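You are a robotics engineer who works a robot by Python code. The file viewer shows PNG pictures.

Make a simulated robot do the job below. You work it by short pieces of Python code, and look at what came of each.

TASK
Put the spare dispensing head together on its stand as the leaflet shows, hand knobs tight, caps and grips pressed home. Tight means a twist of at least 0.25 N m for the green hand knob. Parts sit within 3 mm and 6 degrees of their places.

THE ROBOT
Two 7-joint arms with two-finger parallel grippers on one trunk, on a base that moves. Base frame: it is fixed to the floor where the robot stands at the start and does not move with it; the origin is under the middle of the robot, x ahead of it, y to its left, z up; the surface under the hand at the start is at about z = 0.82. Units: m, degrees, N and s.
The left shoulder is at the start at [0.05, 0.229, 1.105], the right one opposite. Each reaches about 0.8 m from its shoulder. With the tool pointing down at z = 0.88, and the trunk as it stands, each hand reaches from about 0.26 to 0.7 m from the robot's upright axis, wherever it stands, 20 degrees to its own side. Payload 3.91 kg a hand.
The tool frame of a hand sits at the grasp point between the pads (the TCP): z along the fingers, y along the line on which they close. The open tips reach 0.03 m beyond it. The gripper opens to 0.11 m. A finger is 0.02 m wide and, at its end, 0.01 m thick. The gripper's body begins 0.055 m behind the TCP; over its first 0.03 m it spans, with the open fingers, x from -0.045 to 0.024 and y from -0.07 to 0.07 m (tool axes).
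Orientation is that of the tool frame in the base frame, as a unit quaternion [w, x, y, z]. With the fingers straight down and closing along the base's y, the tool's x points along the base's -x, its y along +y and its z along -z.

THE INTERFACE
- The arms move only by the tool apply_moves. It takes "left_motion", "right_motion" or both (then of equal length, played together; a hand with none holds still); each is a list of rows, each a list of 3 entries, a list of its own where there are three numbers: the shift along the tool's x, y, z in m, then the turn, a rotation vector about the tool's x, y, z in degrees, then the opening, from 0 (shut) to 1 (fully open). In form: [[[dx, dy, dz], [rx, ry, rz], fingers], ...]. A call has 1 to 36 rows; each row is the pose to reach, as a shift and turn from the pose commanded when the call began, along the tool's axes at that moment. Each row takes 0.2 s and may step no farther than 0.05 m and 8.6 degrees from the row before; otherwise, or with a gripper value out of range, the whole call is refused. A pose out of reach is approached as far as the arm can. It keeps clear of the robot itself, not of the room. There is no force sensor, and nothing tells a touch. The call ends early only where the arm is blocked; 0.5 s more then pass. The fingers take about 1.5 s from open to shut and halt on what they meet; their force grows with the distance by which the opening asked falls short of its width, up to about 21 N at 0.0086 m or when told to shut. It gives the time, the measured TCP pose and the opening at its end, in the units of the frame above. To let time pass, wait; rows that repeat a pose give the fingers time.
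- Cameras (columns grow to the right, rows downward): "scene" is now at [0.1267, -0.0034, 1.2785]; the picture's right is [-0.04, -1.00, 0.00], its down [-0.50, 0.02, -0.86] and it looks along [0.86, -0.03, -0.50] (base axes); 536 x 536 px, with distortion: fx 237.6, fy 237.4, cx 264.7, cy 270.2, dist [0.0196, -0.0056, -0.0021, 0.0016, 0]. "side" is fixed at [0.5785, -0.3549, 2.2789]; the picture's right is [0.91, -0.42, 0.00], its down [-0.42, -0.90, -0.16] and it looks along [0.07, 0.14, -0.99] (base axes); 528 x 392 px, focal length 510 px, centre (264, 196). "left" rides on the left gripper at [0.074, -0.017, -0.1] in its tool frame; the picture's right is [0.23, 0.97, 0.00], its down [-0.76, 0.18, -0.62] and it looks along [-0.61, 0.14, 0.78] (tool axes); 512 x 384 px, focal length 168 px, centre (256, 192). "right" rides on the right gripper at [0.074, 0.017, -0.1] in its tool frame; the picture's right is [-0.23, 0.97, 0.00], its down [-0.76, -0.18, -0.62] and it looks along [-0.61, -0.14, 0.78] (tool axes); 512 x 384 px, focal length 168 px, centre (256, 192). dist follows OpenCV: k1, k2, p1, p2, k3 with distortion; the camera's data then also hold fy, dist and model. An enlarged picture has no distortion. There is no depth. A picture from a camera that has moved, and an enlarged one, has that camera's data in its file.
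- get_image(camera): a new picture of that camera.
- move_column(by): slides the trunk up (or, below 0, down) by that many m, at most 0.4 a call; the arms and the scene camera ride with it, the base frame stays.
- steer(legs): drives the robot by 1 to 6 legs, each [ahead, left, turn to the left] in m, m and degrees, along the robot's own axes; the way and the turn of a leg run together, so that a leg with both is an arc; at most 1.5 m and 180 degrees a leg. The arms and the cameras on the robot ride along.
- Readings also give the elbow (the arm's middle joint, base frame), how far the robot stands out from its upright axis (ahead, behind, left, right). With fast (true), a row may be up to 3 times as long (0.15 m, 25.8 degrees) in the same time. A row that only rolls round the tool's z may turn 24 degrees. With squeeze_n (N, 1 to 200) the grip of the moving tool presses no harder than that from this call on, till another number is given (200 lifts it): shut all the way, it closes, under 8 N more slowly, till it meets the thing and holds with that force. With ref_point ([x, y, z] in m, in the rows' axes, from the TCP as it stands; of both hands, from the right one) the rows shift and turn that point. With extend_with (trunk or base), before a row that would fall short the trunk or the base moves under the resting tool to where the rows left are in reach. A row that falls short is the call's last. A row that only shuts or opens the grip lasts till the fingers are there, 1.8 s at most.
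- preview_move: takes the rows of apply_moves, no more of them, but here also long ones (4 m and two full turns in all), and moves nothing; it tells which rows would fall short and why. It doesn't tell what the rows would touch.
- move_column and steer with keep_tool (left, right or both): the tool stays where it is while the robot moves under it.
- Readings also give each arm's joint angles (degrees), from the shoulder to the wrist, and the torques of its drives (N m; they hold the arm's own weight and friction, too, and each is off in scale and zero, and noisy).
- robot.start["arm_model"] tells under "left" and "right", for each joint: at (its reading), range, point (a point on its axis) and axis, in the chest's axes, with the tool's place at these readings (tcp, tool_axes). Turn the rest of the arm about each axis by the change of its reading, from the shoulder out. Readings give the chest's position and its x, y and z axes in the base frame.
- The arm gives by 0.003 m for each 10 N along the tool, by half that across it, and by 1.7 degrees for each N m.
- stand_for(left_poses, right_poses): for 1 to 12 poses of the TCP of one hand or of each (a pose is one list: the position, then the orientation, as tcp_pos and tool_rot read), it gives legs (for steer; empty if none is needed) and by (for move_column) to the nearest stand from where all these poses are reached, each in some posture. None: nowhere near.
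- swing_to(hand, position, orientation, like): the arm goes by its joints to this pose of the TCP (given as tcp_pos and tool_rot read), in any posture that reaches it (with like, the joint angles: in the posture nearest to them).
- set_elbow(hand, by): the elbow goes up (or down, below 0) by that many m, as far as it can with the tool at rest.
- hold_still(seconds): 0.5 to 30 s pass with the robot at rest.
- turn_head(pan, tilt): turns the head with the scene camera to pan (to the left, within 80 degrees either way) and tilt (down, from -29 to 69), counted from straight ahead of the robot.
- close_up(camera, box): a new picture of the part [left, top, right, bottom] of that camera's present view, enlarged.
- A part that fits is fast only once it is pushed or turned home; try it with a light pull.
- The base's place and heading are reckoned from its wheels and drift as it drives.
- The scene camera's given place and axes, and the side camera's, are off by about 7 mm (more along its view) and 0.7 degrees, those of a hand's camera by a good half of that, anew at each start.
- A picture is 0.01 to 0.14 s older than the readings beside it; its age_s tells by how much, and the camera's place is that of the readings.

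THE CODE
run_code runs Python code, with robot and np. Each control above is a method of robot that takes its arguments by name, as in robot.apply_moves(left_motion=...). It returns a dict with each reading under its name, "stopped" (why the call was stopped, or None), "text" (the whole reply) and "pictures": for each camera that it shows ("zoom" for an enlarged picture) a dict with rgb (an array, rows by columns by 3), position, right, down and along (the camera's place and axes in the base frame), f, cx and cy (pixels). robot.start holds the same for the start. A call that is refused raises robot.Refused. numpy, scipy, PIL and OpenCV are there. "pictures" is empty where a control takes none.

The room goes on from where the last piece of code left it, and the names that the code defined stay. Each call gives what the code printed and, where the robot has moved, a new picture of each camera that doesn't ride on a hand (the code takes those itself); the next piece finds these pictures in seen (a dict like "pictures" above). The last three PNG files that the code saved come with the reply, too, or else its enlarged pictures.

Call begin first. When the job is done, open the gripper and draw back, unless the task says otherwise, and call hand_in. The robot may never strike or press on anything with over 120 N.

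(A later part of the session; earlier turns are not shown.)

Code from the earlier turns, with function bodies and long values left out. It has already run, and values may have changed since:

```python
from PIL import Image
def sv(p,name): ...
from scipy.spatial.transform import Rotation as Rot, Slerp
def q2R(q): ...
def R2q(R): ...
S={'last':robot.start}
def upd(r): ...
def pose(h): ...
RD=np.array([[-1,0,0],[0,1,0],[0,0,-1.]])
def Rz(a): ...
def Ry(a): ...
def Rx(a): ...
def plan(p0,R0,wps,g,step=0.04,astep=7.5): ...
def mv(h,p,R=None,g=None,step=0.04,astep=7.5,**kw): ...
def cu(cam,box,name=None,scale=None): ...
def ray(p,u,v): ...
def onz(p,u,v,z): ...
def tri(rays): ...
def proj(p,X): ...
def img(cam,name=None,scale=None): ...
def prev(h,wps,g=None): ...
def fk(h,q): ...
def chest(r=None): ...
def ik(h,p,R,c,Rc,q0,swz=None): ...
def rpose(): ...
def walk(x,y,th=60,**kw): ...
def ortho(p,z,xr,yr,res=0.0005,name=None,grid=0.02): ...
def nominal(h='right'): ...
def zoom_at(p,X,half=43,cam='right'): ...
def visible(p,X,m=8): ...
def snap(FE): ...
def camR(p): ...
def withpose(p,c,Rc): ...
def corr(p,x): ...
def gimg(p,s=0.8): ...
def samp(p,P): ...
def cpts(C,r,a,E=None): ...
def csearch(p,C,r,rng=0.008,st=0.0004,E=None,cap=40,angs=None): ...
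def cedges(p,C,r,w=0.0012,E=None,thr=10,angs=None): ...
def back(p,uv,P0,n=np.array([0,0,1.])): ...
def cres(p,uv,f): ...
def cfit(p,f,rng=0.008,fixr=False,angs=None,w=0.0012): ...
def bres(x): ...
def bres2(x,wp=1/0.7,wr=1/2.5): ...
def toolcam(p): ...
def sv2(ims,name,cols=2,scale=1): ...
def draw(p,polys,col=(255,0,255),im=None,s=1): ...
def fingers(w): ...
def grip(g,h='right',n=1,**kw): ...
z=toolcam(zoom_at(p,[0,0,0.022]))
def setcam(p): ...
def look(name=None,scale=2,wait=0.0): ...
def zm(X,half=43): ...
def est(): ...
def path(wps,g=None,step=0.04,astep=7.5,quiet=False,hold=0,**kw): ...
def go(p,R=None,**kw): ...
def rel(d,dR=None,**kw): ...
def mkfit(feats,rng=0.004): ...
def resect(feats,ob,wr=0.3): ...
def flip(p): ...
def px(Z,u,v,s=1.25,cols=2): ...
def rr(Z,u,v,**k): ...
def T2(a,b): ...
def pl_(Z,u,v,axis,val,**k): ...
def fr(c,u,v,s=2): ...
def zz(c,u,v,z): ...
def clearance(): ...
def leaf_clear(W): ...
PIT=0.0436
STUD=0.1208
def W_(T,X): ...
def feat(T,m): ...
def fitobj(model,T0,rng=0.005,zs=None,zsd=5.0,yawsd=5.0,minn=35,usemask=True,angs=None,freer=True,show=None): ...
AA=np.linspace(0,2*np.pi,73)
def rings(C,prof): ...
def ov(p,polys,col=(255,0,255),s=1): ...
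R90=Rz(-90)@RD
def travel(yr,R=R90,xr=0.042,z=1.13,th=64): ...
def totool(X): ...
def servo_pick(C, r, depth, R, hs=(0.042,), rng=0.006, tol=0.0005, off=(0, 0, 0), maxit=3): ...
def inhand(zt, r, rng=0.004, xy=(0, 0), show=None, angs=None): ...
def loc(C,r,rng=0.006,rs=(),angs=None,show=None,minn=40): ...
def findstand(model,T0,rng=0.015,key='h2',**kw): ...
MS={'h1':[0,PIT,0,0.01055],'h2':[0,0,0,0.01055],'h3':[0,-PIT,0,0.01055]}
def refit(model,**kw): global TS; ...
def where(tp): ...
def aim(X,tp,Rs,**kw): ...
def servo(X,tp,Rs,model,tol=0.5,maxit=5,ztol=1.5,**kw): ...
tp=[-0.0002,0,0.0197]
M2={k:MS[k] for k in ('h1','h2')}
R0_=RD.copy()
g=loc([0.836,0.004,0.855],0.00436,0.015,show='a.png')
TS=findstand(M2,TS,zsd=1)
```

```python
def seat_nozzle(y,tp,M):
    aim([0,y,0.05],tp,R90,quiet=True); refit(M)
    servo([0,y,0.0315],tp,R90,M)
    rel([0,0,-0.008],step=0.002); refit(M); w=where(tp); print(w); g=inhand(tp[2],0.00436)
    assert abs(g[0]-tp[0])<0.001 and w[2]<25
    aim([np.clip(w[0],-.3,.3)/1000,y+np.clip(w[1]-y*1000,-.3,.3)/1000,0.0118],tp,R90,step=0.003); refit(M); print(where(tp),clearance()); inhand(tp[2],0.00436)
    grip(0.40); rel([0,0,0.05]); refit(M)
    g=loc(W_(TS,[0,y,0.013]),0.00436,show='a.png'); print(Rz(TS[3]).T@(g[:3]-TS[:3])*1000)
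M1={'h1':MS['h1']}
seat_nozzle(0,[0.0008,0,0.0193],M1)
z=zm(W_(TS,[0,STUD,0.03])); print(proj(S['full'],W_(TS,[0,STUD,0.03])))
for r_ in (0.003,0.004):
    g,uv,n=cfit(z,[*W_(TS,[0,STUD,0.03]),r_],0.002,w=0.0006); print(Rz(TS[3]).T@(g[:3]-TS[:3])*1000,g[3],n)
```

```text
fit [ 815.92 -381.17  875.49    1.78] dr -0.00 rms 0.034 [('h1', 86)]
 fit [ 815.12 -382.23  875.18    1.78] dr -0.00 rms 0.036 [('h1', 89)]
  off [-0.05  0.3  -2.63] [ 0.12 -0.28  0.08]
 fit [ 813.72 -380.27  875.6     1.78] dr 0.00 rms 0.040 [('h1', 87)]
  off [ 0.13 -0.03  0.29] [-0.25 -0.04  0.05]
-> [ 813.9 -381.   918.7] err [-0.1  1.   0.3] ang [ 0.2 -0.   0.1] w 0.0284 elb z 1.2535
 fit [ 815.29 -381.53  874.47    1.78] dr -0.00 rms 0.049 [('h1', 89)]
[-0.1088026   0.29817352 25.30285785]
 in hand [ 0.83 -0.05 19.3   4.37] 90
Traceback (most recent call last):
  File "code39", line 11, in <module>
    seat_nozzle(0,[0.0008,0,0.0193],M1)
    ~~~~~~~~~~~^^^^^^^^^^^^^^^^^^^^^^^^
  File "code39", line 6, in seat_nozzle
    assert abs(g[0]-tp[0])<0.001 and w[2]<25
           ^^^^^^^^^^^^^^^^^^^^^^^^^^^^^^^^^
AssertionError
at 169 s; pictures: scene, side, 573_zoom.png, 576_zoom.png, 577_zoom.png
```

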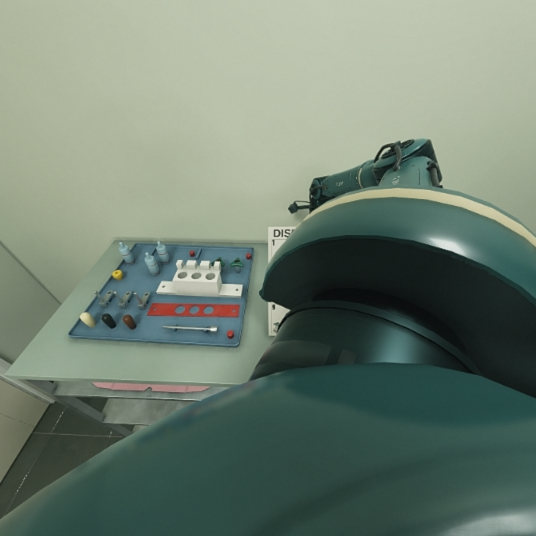

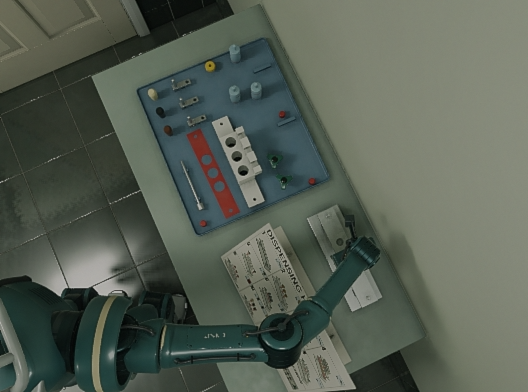

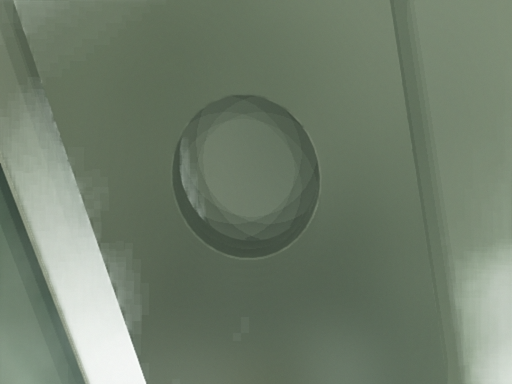

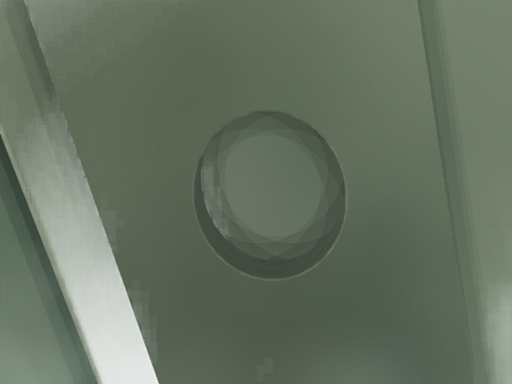

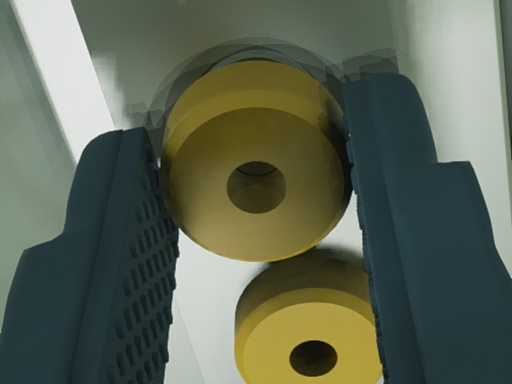

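```python
def nop(): Image.new('RGB',(8,8)).save('n.png')
tp=[0.0008,0,0.0193]
aim([0,0,0.0125],tp,R90,step=0.003); refit(M1); print(where(tp),clearance()); inhand(tp[2],0.00436)
grip(0.40); rel([0,0,0.05]); refit(M1)
g=loc(W_(TS,[0,0,0.013]),0.00436,show='a.png'); print(Rz(TS[3]).T@(g[:3]-TS[:3])*1000)
aim([0,PIT,0.06],tp,R90); refit(M1)
z=zm(W_(TS,[0,STUD,0.03])); pol=[]
for r_ in (0.003,0.004):
    g,uv,n=cfit(z,[*W_(TS,[0,STUD,0.03]),r_],0.002,w=0.0006); print(Rz(TS[3]).T@(g[:3]-TS[:3])*1000,g[3],n); pol.append(cpts(g[:3],np.full(73,g[3]),AA))
Image.fromarray(ov(z,pol)).save('b.png')
```

```text
-> [ 815.3 -382.3  906.3] err [-1.   1.6  1.4] ang [0. 0. 0.] w 0.0284 elb z 1.2482
 fit [ 814.85 -380.27  876.51    1.78] dr 0.00 rms 0.039 [('h1', 85)]
[ 0.46665211  0.04711532 13.97592564] 0.099
 in hand [ 0.8  -0.04 19.3   4.34] 90
width 0.0434 None
-> [ 815.4 -381.   959.8] err [ 0.6  0.7 -2.5] ang [ 0.1 -0.  -0. ] w 0.0434 elb z 1.2673
 fit [ 815.2  -381.51  874.72    1.78] dr -0.00 rms 0.028 [('h1', 90)]
 loc [ 815.45 -381.91  887.72    4.35] 90
[ 0.2325693 -0.4026743 13.       ]
-> [ 813.9 -338.7  954. ] err [-0.8  0.7 -0.1] ang [0. 0. 0.] w 0.0434 elb z 1.2549
 fit [ 815.3  -379.56  877.32    1.78] dr 0.00 rms 0.031 [('h1', 90)]
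[  0.27638588 120.28764106  30.        ] 0.0029182773399100688 90
[  0.59373927 120.20393777  30.        ] 0.0038578946161822465 87
at 173 s; pictures: scene, side, a.png, b.png
```

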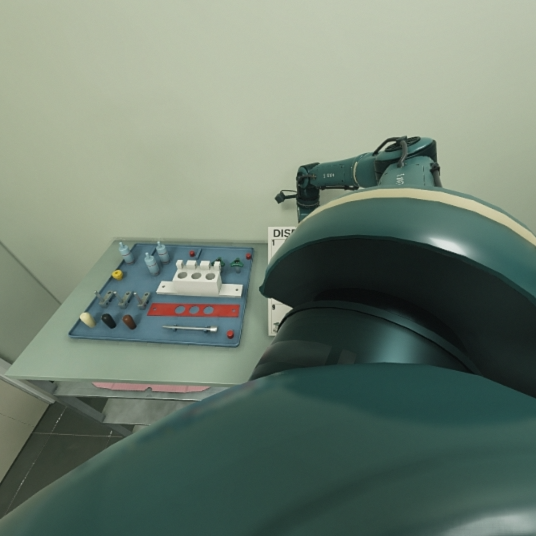

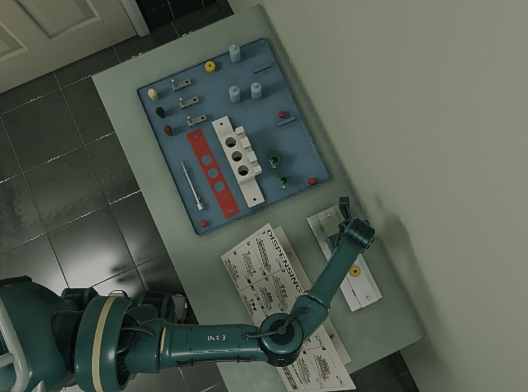

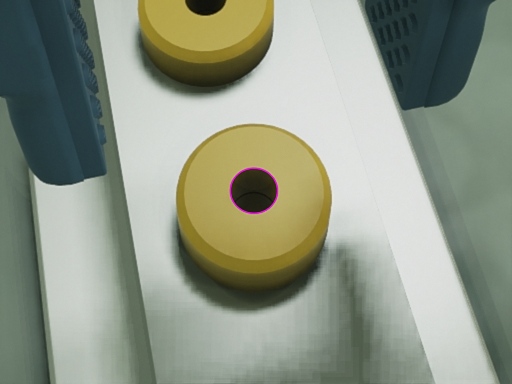

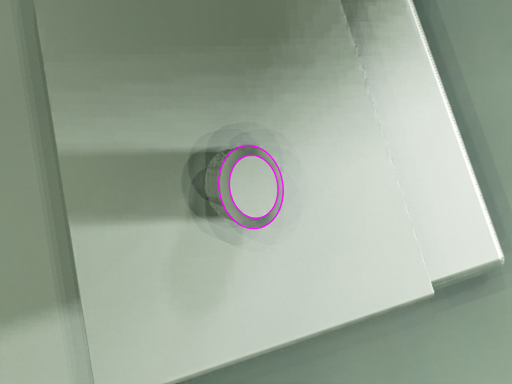

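```python
TS0=np.array([0.8145,-0.391,0.8765,0.84])
def tw(P):
    P=np.array(P,float); d=Rz(TS[3]-TS0[3])@(P-TS0[:3]); return np.array([TS[0]+d[0],TS[1]+d[1],P[2]])
def trav(y,R=R90,x=0.045,**kw):
    P=tw([x,y,0]); travel(P[1],R,P[0],th=64+TS[3]-TS0[3],**kw)
trav(0.27,R0_)
go(tw([0.67,0.24,1.0]),R0_,g=0.42); c=look('a.png',2); L3=c
g=loc(tw([0.684,0.274,0.855]),0.00436,0.015)
Z5={k:zm(tw(X)) for k,X in dict(p1=[0.712,0.162,0.885],p3=[0.762,0.27,0.885],l1=[0.585,0.14,0.86],l2=[0.585,0.2,0.86]).items()}
sv2([flip(z) for z in Z5.values()],'b.png',2,1.25)
```

```text
robot [0.0331, 0.272, 66.2] stop None
-> [ 660.5  249.  1000. ] err [ 0.1 -0.1  0. ] ang [-0.1  0.  -0.1] w 0.0468 elb z 1.311
 loc [676.01 289.29 855.     4.39] 90
at 183 s; pictures: scene, side, a.png, b.png
```

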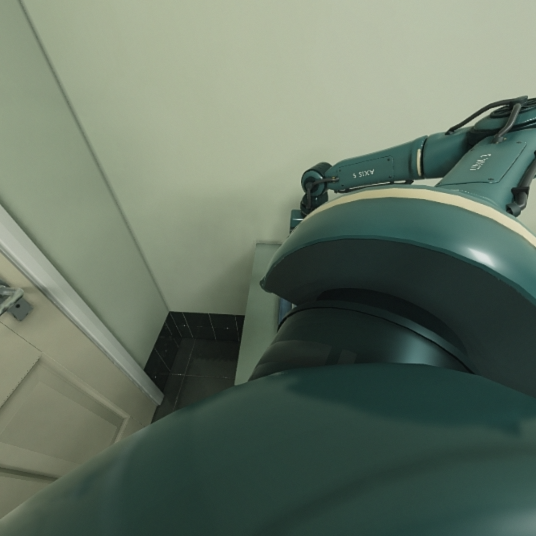

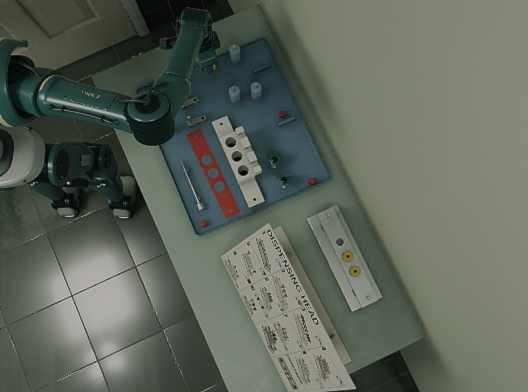

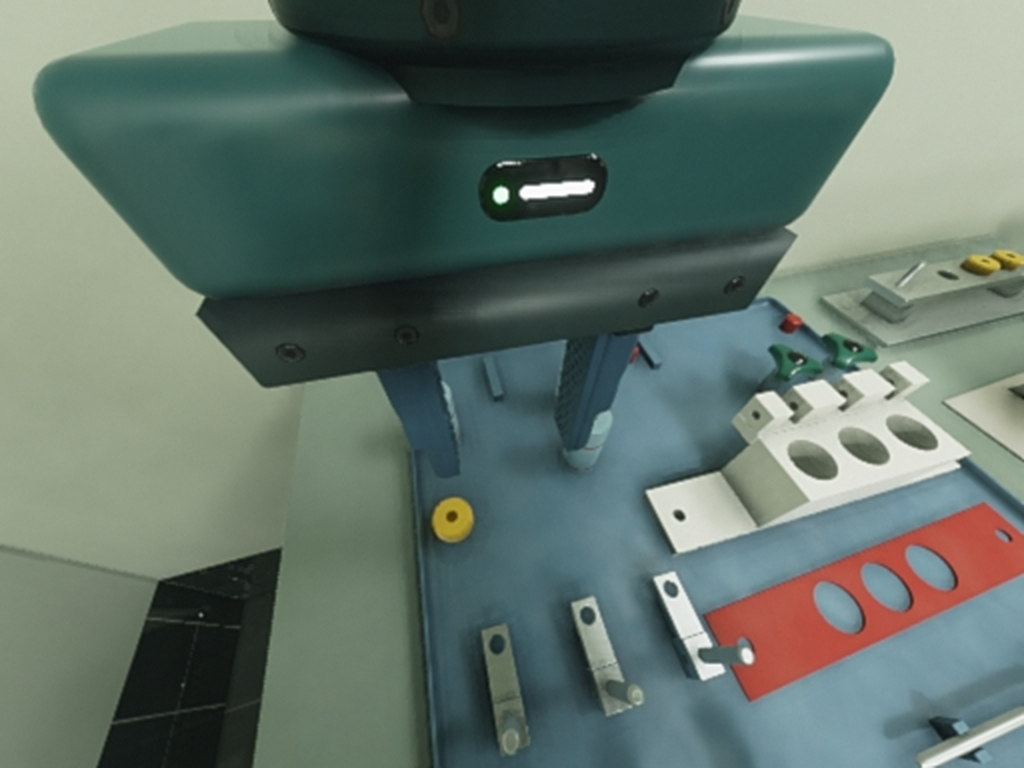

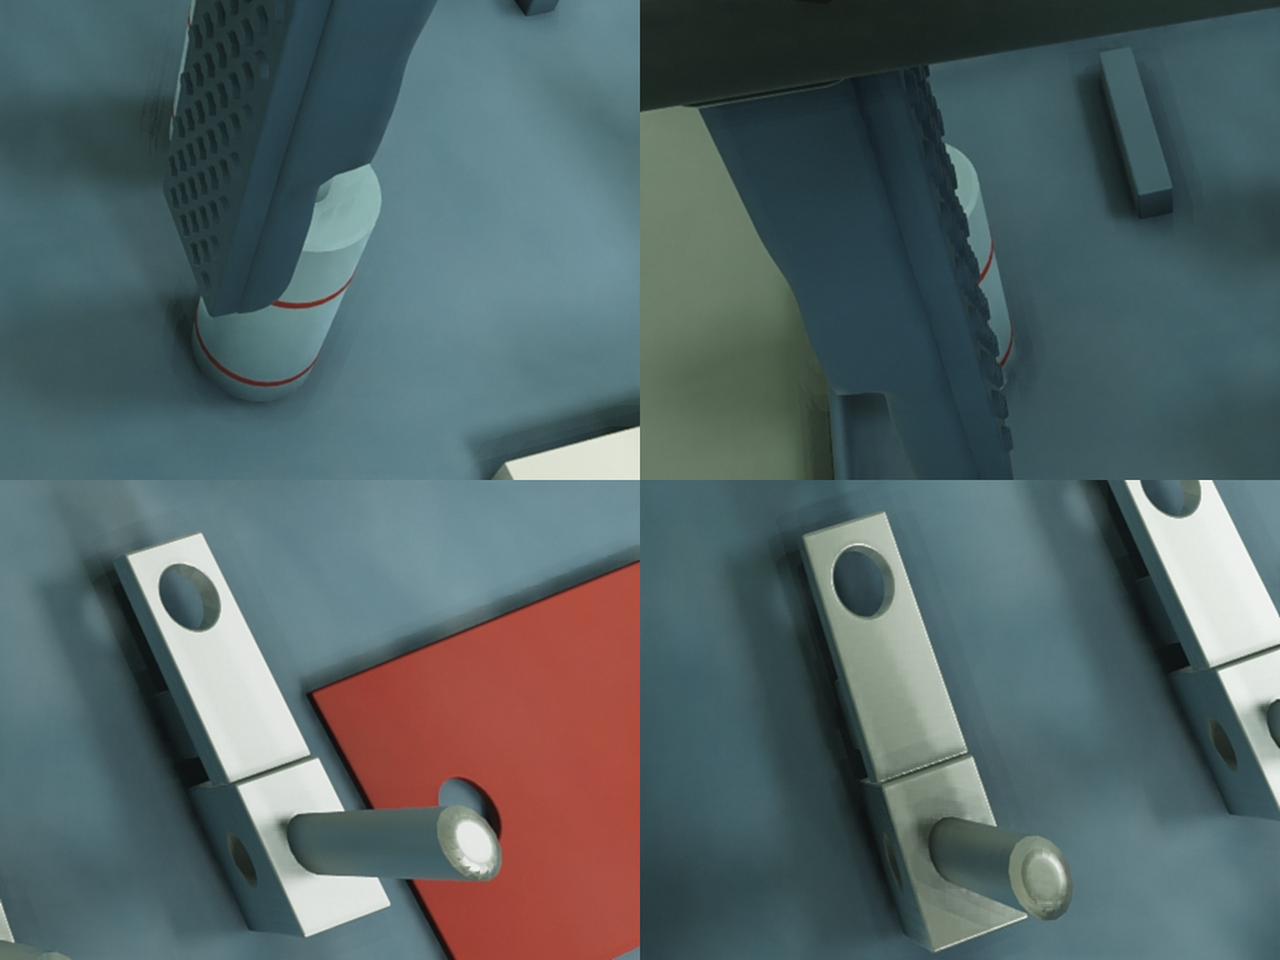

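```python
gn=g.copy()
go(tw([0.64,0.14,0.99]),Rz(-20)@RD,quiet=True); c=look()
Z6={k:zm(tw(X)) for k,X in dict(p1=[0.712,0.162,0.885],p3=[0.762,0.27,0.885],l1=[0.585,0.14,0.86],l2=[0.585,0.2,0.86]).items()}
sv2([flip(z) for z in Z6.values()],'b.png',2,1.25)
go(gn[:3]+[0,0,0.12],R0_,quiet=True)
C=servo_pick(gn[:3],0.00436,0.019,R0_,hs=(0.07,0.042))
grip(0.0,squeeze_n=15); look(); 
rel([0,0,0.06]); look(); gN=inhand(0.019,0.00436,show='a.png')
assert S['last']['right_gripper_width']>0.025
trav(-0.30)
aim([0,PIT,0.09],[0,0,0.019],R90); look()
M1s={'h1':MS['h1'],'sl':[0,STUD-0.0003,0.03,0.0029]}
TS=findstand(M1s,TS,key='h1',zsd=1); gN=inhand(0.019,0.00436)
```

```text
loc [675.37 290.28 855.     4.39] 90
 loc [674.51 289.42 855.     4.37] 90
 loc [675.   289.22 855.     4.38] 90
  resid [-0.47 -0.36  3.32]
 loc [674.74 290.28 855.     4.38] 90
  resid [ 0.83  1.2  -0.37]
 loc [676.06 288.99 855.     4.39] 90
  resid [-0.2   0.34 -0.43]
width 0.0282 None
-> [676.4 288.8 934.6] err [-0.9 -0.1 -5.1] ang [-0.  0.  0.] w 0.0282 elb z 1.2795
 in hand [ 0.68 -0.03 19.    4.37] 90
robot [0.0275, -0.3061, 65.5] stop None
-> [ 813.9 -336.   986.3] err [-2.1 -0.3 -1.5] ang [0.3 0.  0. ] w 0.0282 elb z 1.2534
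 fit [ 814.61 -376.5   876.71    2.38] dr 0.02 rms 0.025 [('h1', 90), ('sl', 90)]
 in hand [ 0.7  -0.04 19.    4.35] 90
at 201 s; pictures: scene, side, b.png, a.png
```

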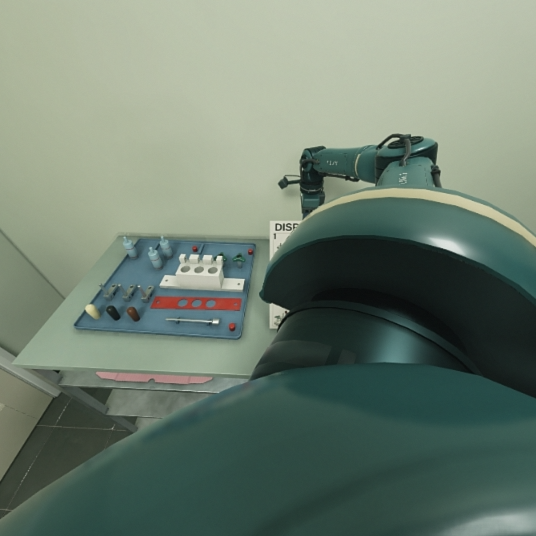

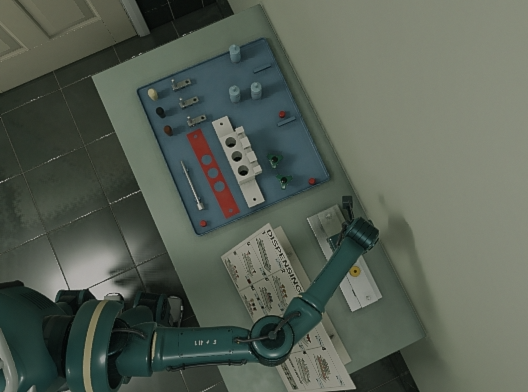

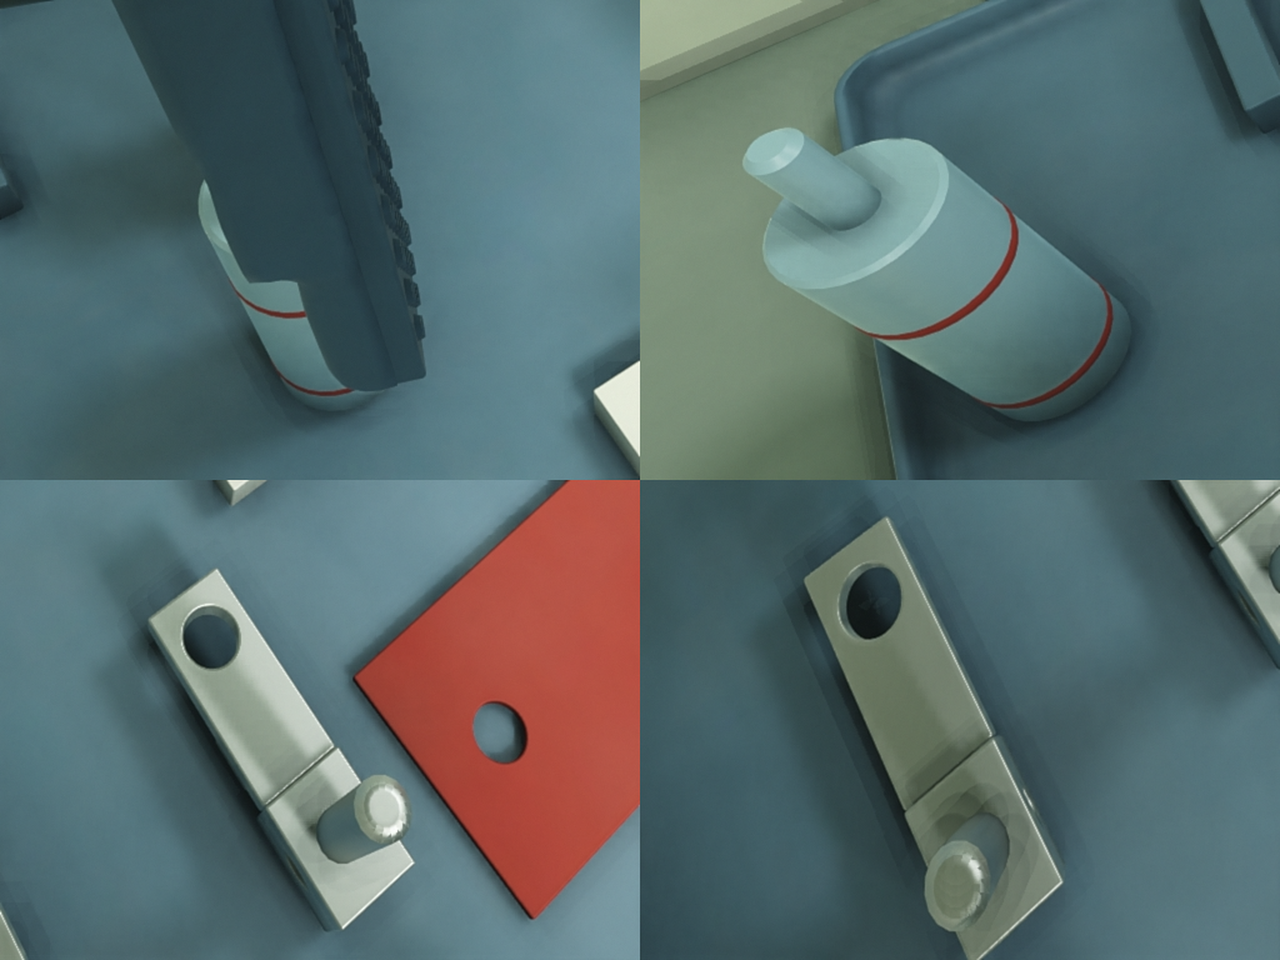

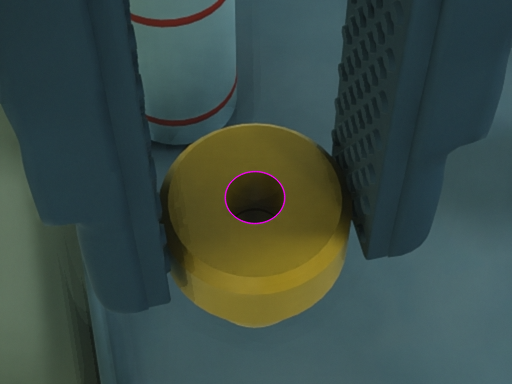

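```python
def travel(yr,R=R90,xr=0.042,z=1.13,th=64):
    p,Rn=est()
    if p[2]<z-0.06: go([p[0],p[1],z-0.05],quiet=True)
    y0=rpose()[1]
    go([0.775,y0-0.07,z],R,quiet=True)
    d=abs(yr-y0)
    walk(xr-(0.006 if d>0.15 else 0),yr,th)
    if xr-rpose()[0]>0.009 or xr-rpose()[0]<-0.008: walk(xr,rpose()[1],rpose()[2])
    look()
nop()
rel([-0.015,0,0.02],quiet=True); walk(0.043,-0.306,65.5); look()
aim([0,PIT,0.09],[0,0,0.019],R90); look(); TS=findstand(M1s,TS,key='h1',zsd=1)
tp=[0.0006,0,0.0192]; y=PIT
aim([0,y,0.05],tp,R90,quiet=True); refit(M1s,minn=60,zsd=0.5)
Ms={'sl':M1s['sl']}
servo([0,y,0.0315],tp,R90,Ms,zsd=0.5)
rel([0,0,-0.009],step=0.002); refit(Ms,zsd=0.5); w=where(tp); print(w); g=inhand(tp[2],0.00436,show='a.png')
```

```text
robot [0.045, -0.3041, 65.2] stop None
-> [ 812.8 -332.9  985.7] err [ 0.8  1.7 -0.1] ang [ 0.2 -0.1 -0.1] w 0.0282 elb z 1.2622
 fit [ 815.58 -377.19  879.03    2.36] dr 0.01 rms 0.025 [('h1', 90), ('sl', 88)]
 fit [ 815.6  -376.35  877.26    2.39] dr 0.00 rms 0.044 [('h1', 61), ('sl', 90)]
 fit [ 815.73 -376.27  877.12    2.39] dr -0.00 rms 0.022 [('sl', 90)]
  off [-0.63  1.63  0.36] [ 0.22 -0.1  -0.27]
 fit [ 816.16 -376.55  877.23    2.39] dr 0.00 rms 0.019 [('sl', 90)]
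  off [ 0.58 -1.41  1.63] [ 0.14 -0.14 -0.21]
 fit [ 815.57 -375.97  877.5     2.39] dr 0.00 rms 0.027 [('sl', 90)]
  off [-0.19 -0.59  1.38] [-0.37  0.4   0.31]
 fit [ 815.6  -376.83  877.46    2.39] dr -0.00 rms 0.016 [('sl', 90)]
  off [-0.39  0.24 -1.73] [ 0.11 -0.05  0.25]
 fit [ 815.22 -376.6   877.44    2.39] dr -0.00 rms 0.017 [('sl', 90)]
  off [0.56 0.03 0.1 ] [ 0.18 -0.05 -0.23]
-> [ 814.  -333.6  919.2] err [-1.   0.1  0.2] ang [ 0.1 -0.  -0. ] w 0.0282 elb z 1.2381
 fit [ 816.05 -376.34  877.44    2.39] dr 0.00 rms 0.017 [('sl', 90)]
[ 0.16844668 43.67769619 23.18758672]
 in hand [ 0.59 -0.06 19.2   4.36] 90
at 209 s; pictures: scene, side, n.png, a.png
```

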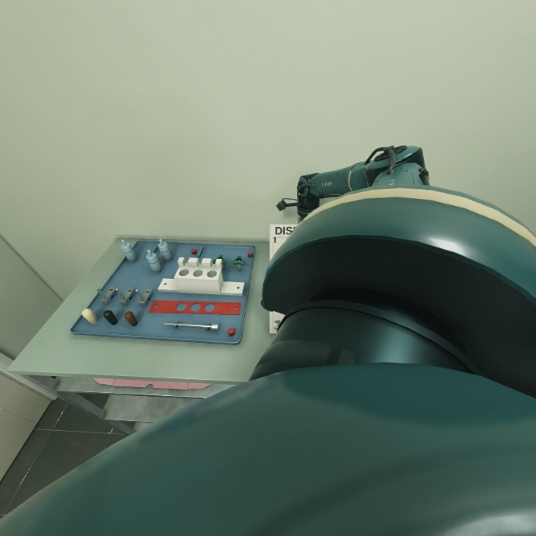

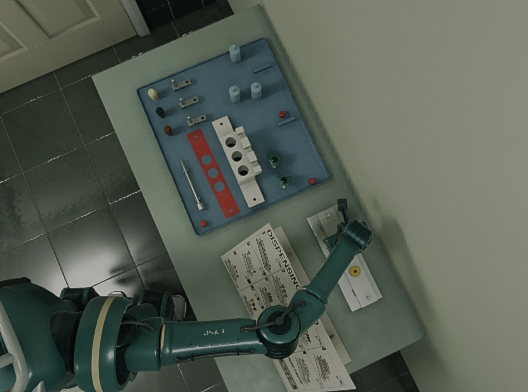

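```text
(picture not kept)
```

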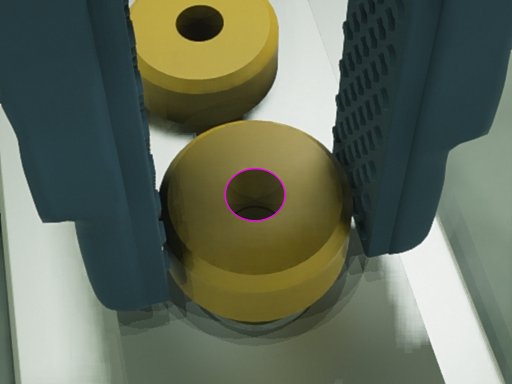

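```python
def nudge(ptar,Rtar,gp=0.65,gr=0.4,**kw):
    p,R=est(); d=ptar-p; rv=Rot.from_matrix(Rtar@R.T).as_rotvec()
    n=np.linalg.norm(d)
    if np.degrees(np.linalg.norm(rv))<0.8: rv=rv*gr
    d=np.where(np.abs(d)<0.003,d*gp,d)
    return go(p+d,Rot.from_rotvec(rv).as_matrix()@R,quiet=True,**kw)
def servo(X,tp,Rs,model,tol=0.5,maxit=6,ztol=1.5,first=True,**kw):
    X=np.array(X,float)
    for i in range(maxit):
        R=Rz(TS[3])@Rs
        if i==0 and first: aim(X,tp,Rs,quiet=True)
        else: nudge(W_(TS,X)-R@np.array(tp),R)
        refit(model,**kw); e=where(tp)-X*1000
        ea=np.degrees(Rot.from_matrix(Rz(TS[3]).T@est()[1]@Rs.T).as_rotvec()); print('  off',e.round(2),ea.round(2))
        if np.abs(e[:2]).max()<tol and abs(e[2])<ztol: break
    return e
rel([0,0,-0.0115],step=0.003); refit(Ms,zsd=0.5); print(where(tp),clearance()); inhand(tp[2],0.00436)
grip(0.40); rel([0,0,0.05]); aim([0,0.045,0.10],tp,R90,g=0.7)
MN={'n1':[0,PIT,0.013,0.00436],'n2':[0,0,0.013,0.00436],'n3':[0,-PIT,0.013,0.00436],'sl':M1s['sl']}
refit(MN,show='a.png',yawsd=1)
for k,z,uv,g,n in S['ob']: print(k,(Rz(TS[3]).T@(g[:3]-TS[:3])*1000).round(2),g[3])
```

```text
-> [ 814.4 -333.4  908.3] err [-2.7 -0.4  0.1] ang [-0.  -0.1 -0. ] w 0.0282 elb z 1.2296
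 fit [ 814.97 -375.69  877.44    2.39] dr -0.00 rms 0.017 [('sl', 90)]
[-0.40129114 43.78673567 12.08121518] 0.091
 in hand [ 0.59 -0.05 19.2   4.36] 90
width 0.0433 None
-> [ 812.8 -332.6  958.7] err [ 0.9 -0.4 -1.4] ang [ 0.  -0.1 -0.1] w 0.0433 elb z 1.2534
-> [ 813.1 -331.3  996.6] err [ 1.5  0.2 -0.6] ang [ 0.2 -0.1 -0.3] w 0.0769 elb z 1.2653
 fit [ 816.47 -376.53  877.48    2.55] dr -0.04 rms 0.226 [('n1', 90), ('n2', 90), ('n3', 90), ('sl', 90)]
n1 [-0.57 43.67 12.96] 0.004307332670636617
n2 [ 0.08 -0.14 12.96] 0.004275533090842393
n3 [  0.06 -43.55  12.96] 0.0042310248563620905
sl [1.0000e-01 1.2052e+02 2.9960e+01] 0.002921010976656039
at 213 s; pictures: scene, side, a.png
```

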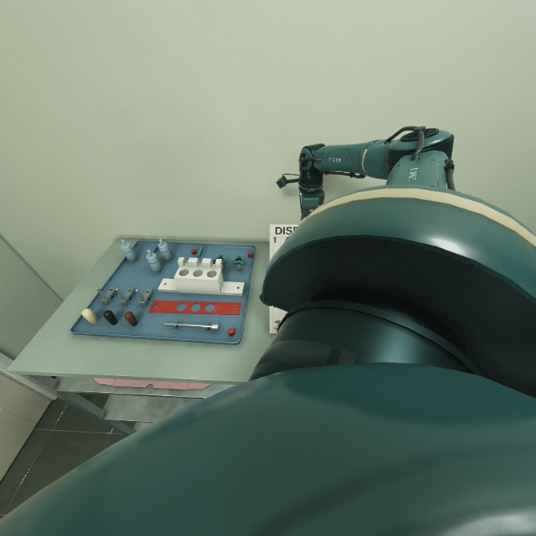

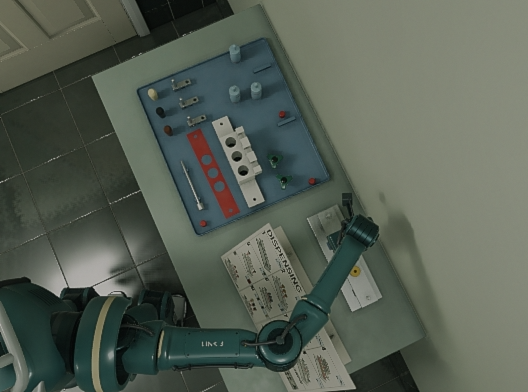

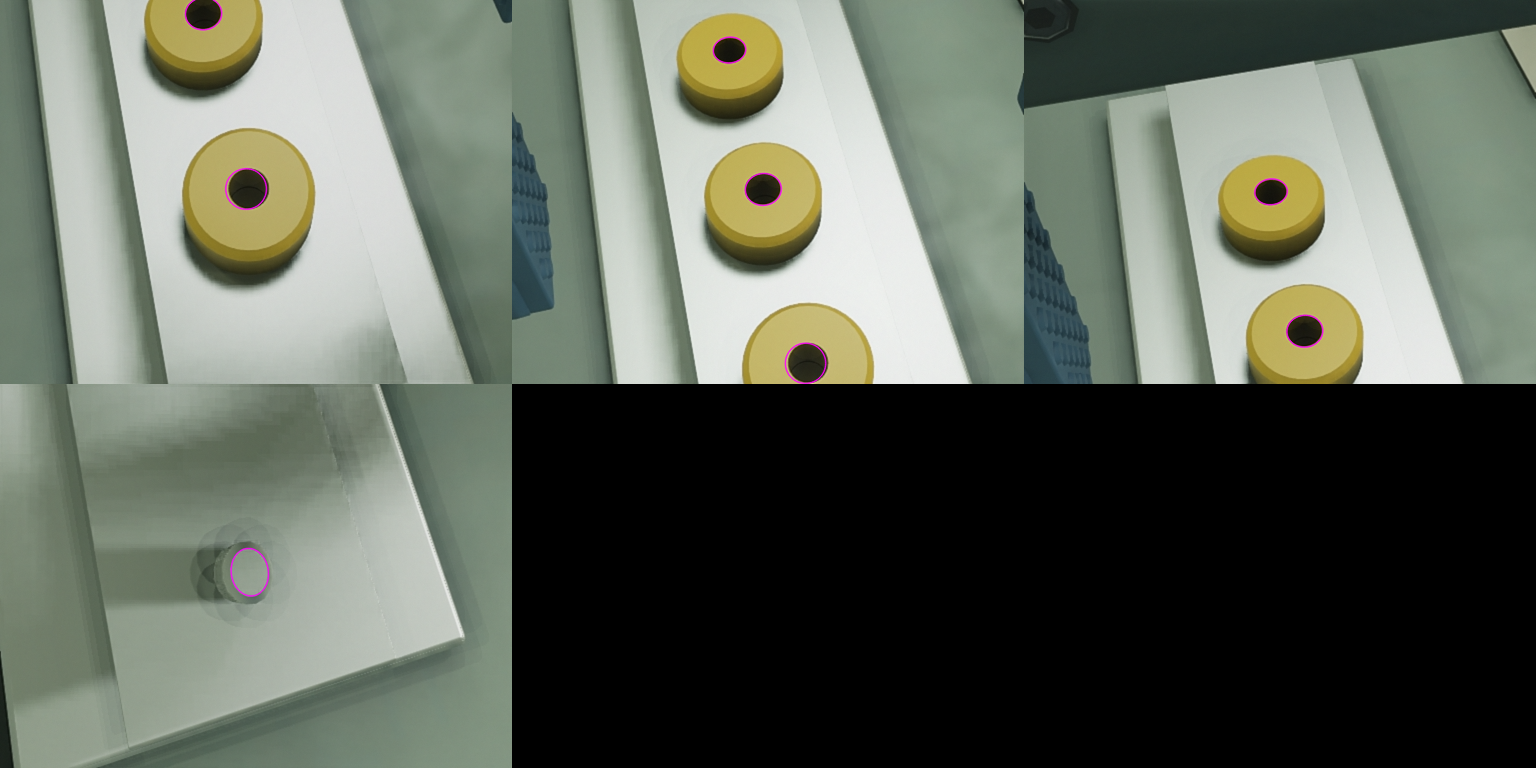

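```python
aim([0,0,0.13],[0,0,0],Rz(-30)@RD,g=1.0,quiet=True); aim([0.0,-0.01,0.135],[0,0,0],R0_,quiet=True)
MSS={'sl':[0,STUD,0.03,0.0029],'sr':[0,-STUD,0.03,0.0029]}
refit(MSS,yawsd=2,freer=True,minn=30,usemask=False)
for k in ('n1','n2','n3'):
    g=loc(W_(TS,MN[k][:3]),0.00433); X=Rz(TS[3]).T@(g[:3]-TS[:3]); print(k,(X*1000).round(2)); MN[k]=[X[0],X[1],0.013,0.00433]
c=S['full']; z=withpose(cu('right',[100,40,420,280]),*S['cam'])
def box(T,x0,x1,y0,y1,z): return [W_(T,[x/1000,y/1000,z/1000]) for x,y in ((x0,y0),(x0,y1),(x1,y1),(x1,y0),(x0,y0))]
Image.fromarray(ov(z,[box(TS,-24,24,-138.5,138.5,0),box(TS,-47,47,-141,141,-44)],s=2)).save('a.png')
```

```text
fit [ 814.63 -376.39  877.35    2.4 ] dr 0.04 rms 0.031 [('sl', 76), ('sr', 90)]
 loc [ 812.04 -333.17  890.35    4.35] 90
n1 [-0.77 43.29 13.  ]
 loc [ 814.62 -377.    890.35    4.34] 90
n2 [-0.03 -0.61 13.  ]
 loc [ 816.53 -420.43  890.35    4.32] 90
n3 [  0.06 -44.08  13.  ]
at 216 s; pictures: scene, side, a.png
```

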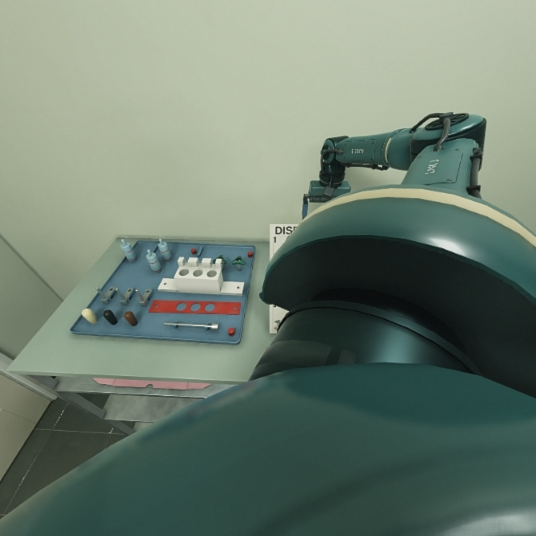

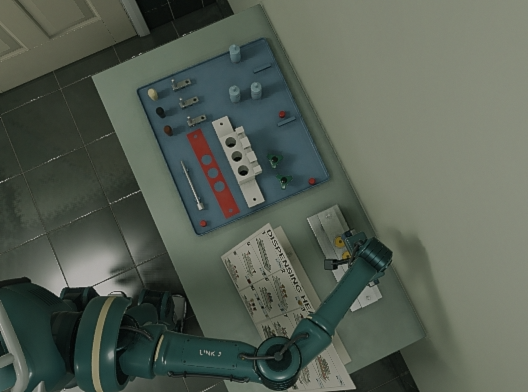

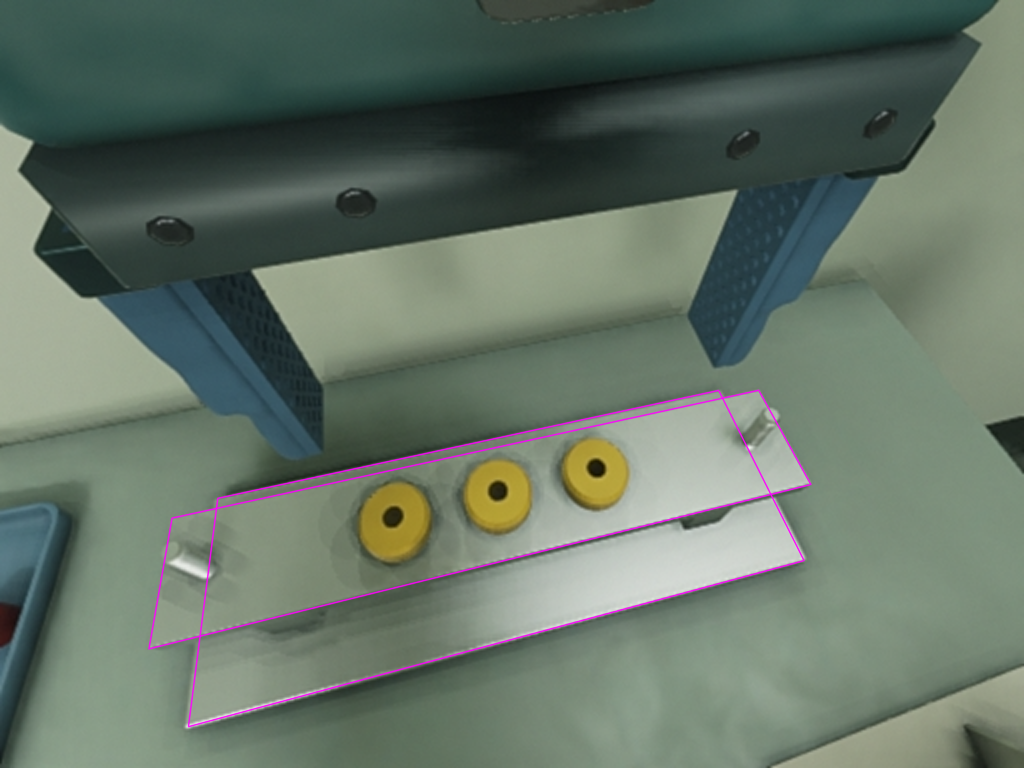

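```python
trav(0.04)
MG={'g1':[0,PIT,0,0.01515],'g2':[0,0,0,0.01515],'g3':[0,-PIT,0,0.01515]}
P=tw([0.5694,-0.0152,0.8306]); TG=np.array([*P,1.62+TS[3]-TS0[3]])
go([P[0]+0.03,P[1],1.02],Rz(TG[3])@R90,g=0.55,quiet=True); go(P+[0,0,0.10],quiet=True); look()
TG=findstand(MG,TG,key='g2',zsd=2)
go(W_(TG,[0,0.04,0.085]),Rz(TG[3])@R90,quiet=True); look('a.png',2); TG=fitobj(MG,TG,0.003)
Z7=[zm(W_(TG,X)) for X in ([-0.02,0.135,0],[0.02,0.135,0],[0,0,0],[-0.06,0.04,0])]
sv2([flip(z) for z in Z7],'b.png',2,1.25)
```

```text
robot [0.026, 0.0414, 66.1] stop None
 fit [560.41  -5.81 829.08   3.52] dr 0.05 rms 0.053 [('g1', 90), ('g2', 85), ('g3', 84)]
 fit [560.26  -6.04 827.74   3.48] dr 0.08 rms 0.063 [('g1', 87), ('g2', 83), ('g3', 84)]
at 226 s; pictures: scene, side, a.png, b.png
```

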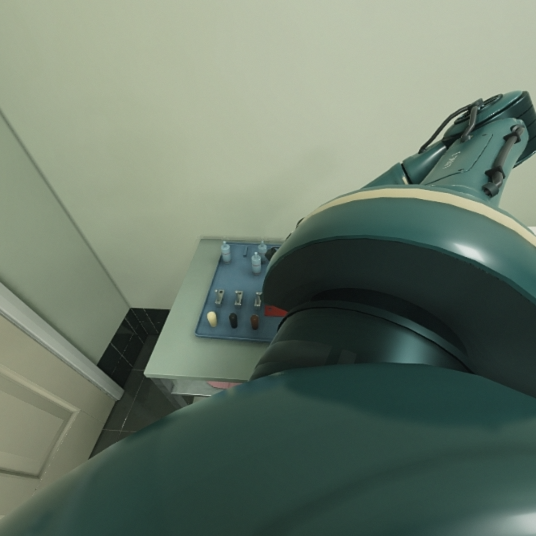

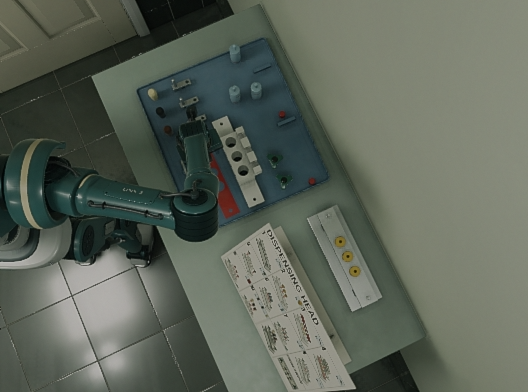

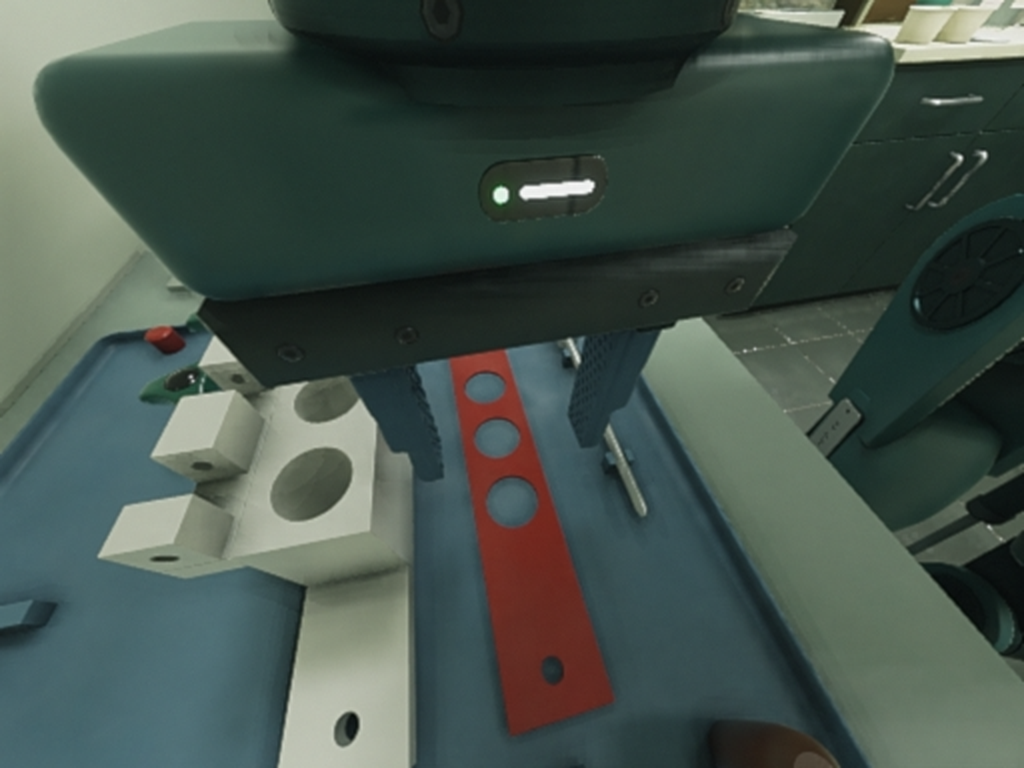

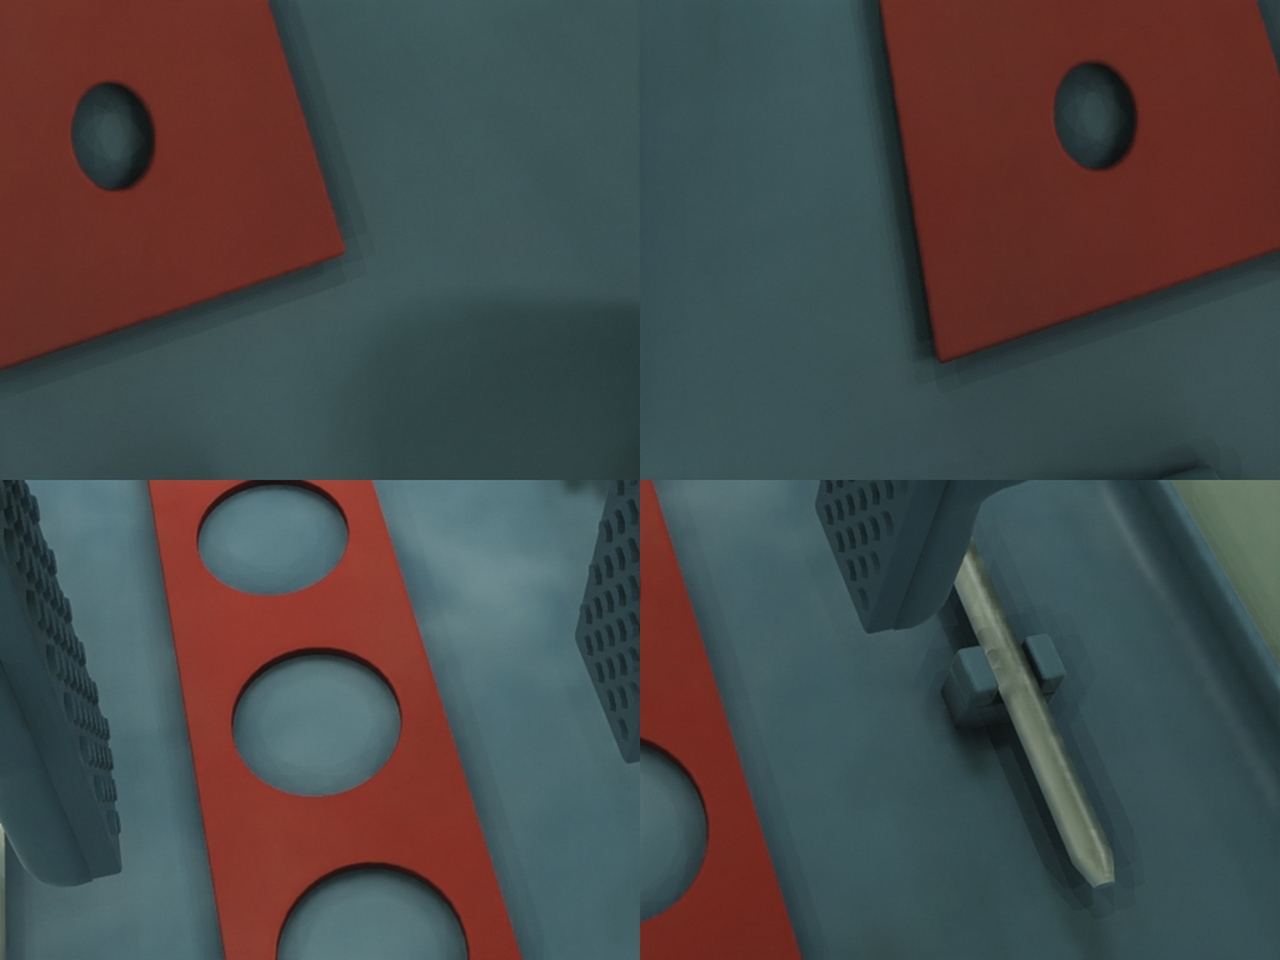

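```python
nop()
def jac():
    c,Rc=chest(); q=np.array(S['last']['right_joint angles'],float); p0,R0,_=fk('right',q); J=np.zeros((6,7))
    for i in range(7):
        dq=q.copy(); dq[i]+=0.1; p1,R1,_=fk('right',dq)
        J[:3,i]=Rc@(p1-p0)/np.radians(0.1); J[3:,i]=Rc@Rot.from_matrix(R1@R0.T).as_rotvec()/np.radians(0.1)
    return J
def tau(n=1):
    T=[np.array(S['last']['right_joint torques'],float)]
    for i in range(n-1): T.append(np.array(upd(robot.hold_still(seconds=0.5))['right_joint torques'],float))
    return np.mean(T,0)
def force(t0,n=1):
    J=jac(); d=tau(n)-t0
    return np.linalg.lstsq(J[:3,:4].T,d[:4],rcond=None)[0].round(1)   # force the hand exerts
NEAR=np.arange(-10,191,3.)
def gfit(**kw):
    global TG
    look(); TG=fitobj(MG,TG,0.003,angs=NEAR,freer=False,yawsd=1,**kw); p,R=est()
    return (Rz(TG[3]).T@(p-TG[:3])*1000).round(2)
print(gfit())
z=Z7[0]; print([(Rz(TG[3]).T@(pl_(Z7,*uv,2,TG[2]*1000)-TG[:3]*1000)).round(1) for uv in ((346,252),(941,361))])
go(W_(TG,[0,0,0.045]),Rz(TG[3])@R90,g=0.53,quiet=True); print(gfit())
go(W_(TG,[0,0,0.033]),Rz(TG[3])@R90,quiet=True,step=0.005); print(gfit()); t0=tau(2)
for i in range(7):
    rel([0,0,-0.001],quiet=True); w=gfit(); f=force(t0); print(w,f,pose('right')[0][2])
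    if f[2]<-4: break
```

```text
fit [560.28  -5.98 827.63   3.47] dr -0.00 rms 0.076 [('g1', 67), ('g2', 64), ('g3', 65)]
[-0.22 38.88 86.81]
[array([-22.7, 136.6,  -0. ]), array([ 22.4, 136.5,  -0. ])]
 fit [559.7   -6.24 830.38   3.43] dr 0.00 rms 0.053 [('g1', 67), ('g2', 63), ('g3', 64)]
[-6.700e-01  1.000e-02  4.492e+01]
 fit [559.53  -5.81 829.56   3.56] dr -0.00 rms 0.064 [('g1', 67), ('g2', 62), ('g3', 64)]
[-0.1   1.13 31.86]
 fit [560.51  -5.88 827.6    3.53] dr -0.00 rms 0.066 [('g1', 67), ('g2', 62), ('g3', 64)]
[-0.28  1.38 30.86] [ 0.5 -0.2 -2. ] 0.8596
 fit [560.49  -5.82 827.64   3.56] dr -0.00 rms 0.073 [('g1', 67), ('g2', 64), ('g3', 63)]
[-0.26  1.19 30.74] [-0.3 -0.3  1.2] 0.8595
 fit [559.29  -6.   828.51   3.39] dr 0.00 rms 0.057 [('g1', 67), ('g2', 62), ('g3', 64)]
[-0.17  0.22 29.88] [ 0.5  0.3 -2.3] 0.8579
 fit [558.83  -6.54 828.17   3.47] dr -0.00 rms 0.062 [('g1', 65), ('g2', 63), ('g3', 65)]
[-0.24  1.02 28.12] [ 0.2 -0.1 -1. ] 0.8557
 fit [559.67  -5.6  828.89   3.54] dr -0.00 rms 0.080 [('g1', 67), ('g2', 63), ('g3', 65)]
[-0.25  1.01 27.05] [ 0.3 -0.1 -1.5] 0.856
 fit [559.32  -4.88 829.47   3.57] dr 0.00 rms 0.061 [('g1', 65), ('g2', 62), ('g3', 64)]
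[-0.12  2.   26.59] [ 0.7 -0.4 -2.8] 0.8537
 fit [559.37  -4.88 829.44   3.57] dr 0.00 rms 0.062 [('g1', 67), ('g2', 62), ('g3', 65)]
[-0.13  1.98 26.59] [ 0.1 -2.1 -2.6] 0.8536
at 231 s; pictures: scene, side, n.png
```

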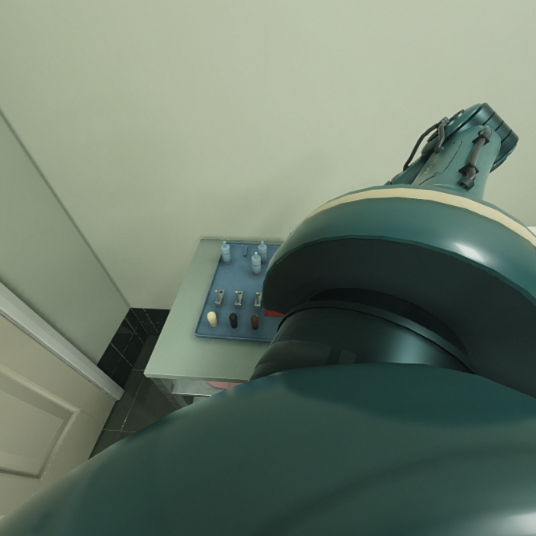

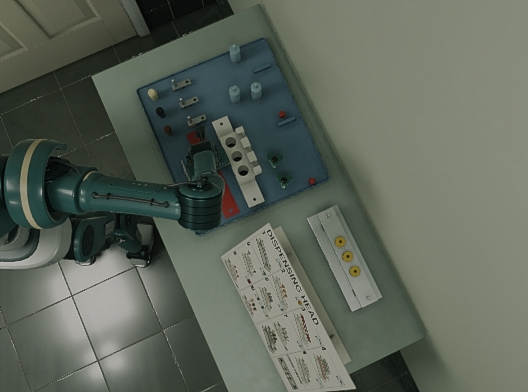

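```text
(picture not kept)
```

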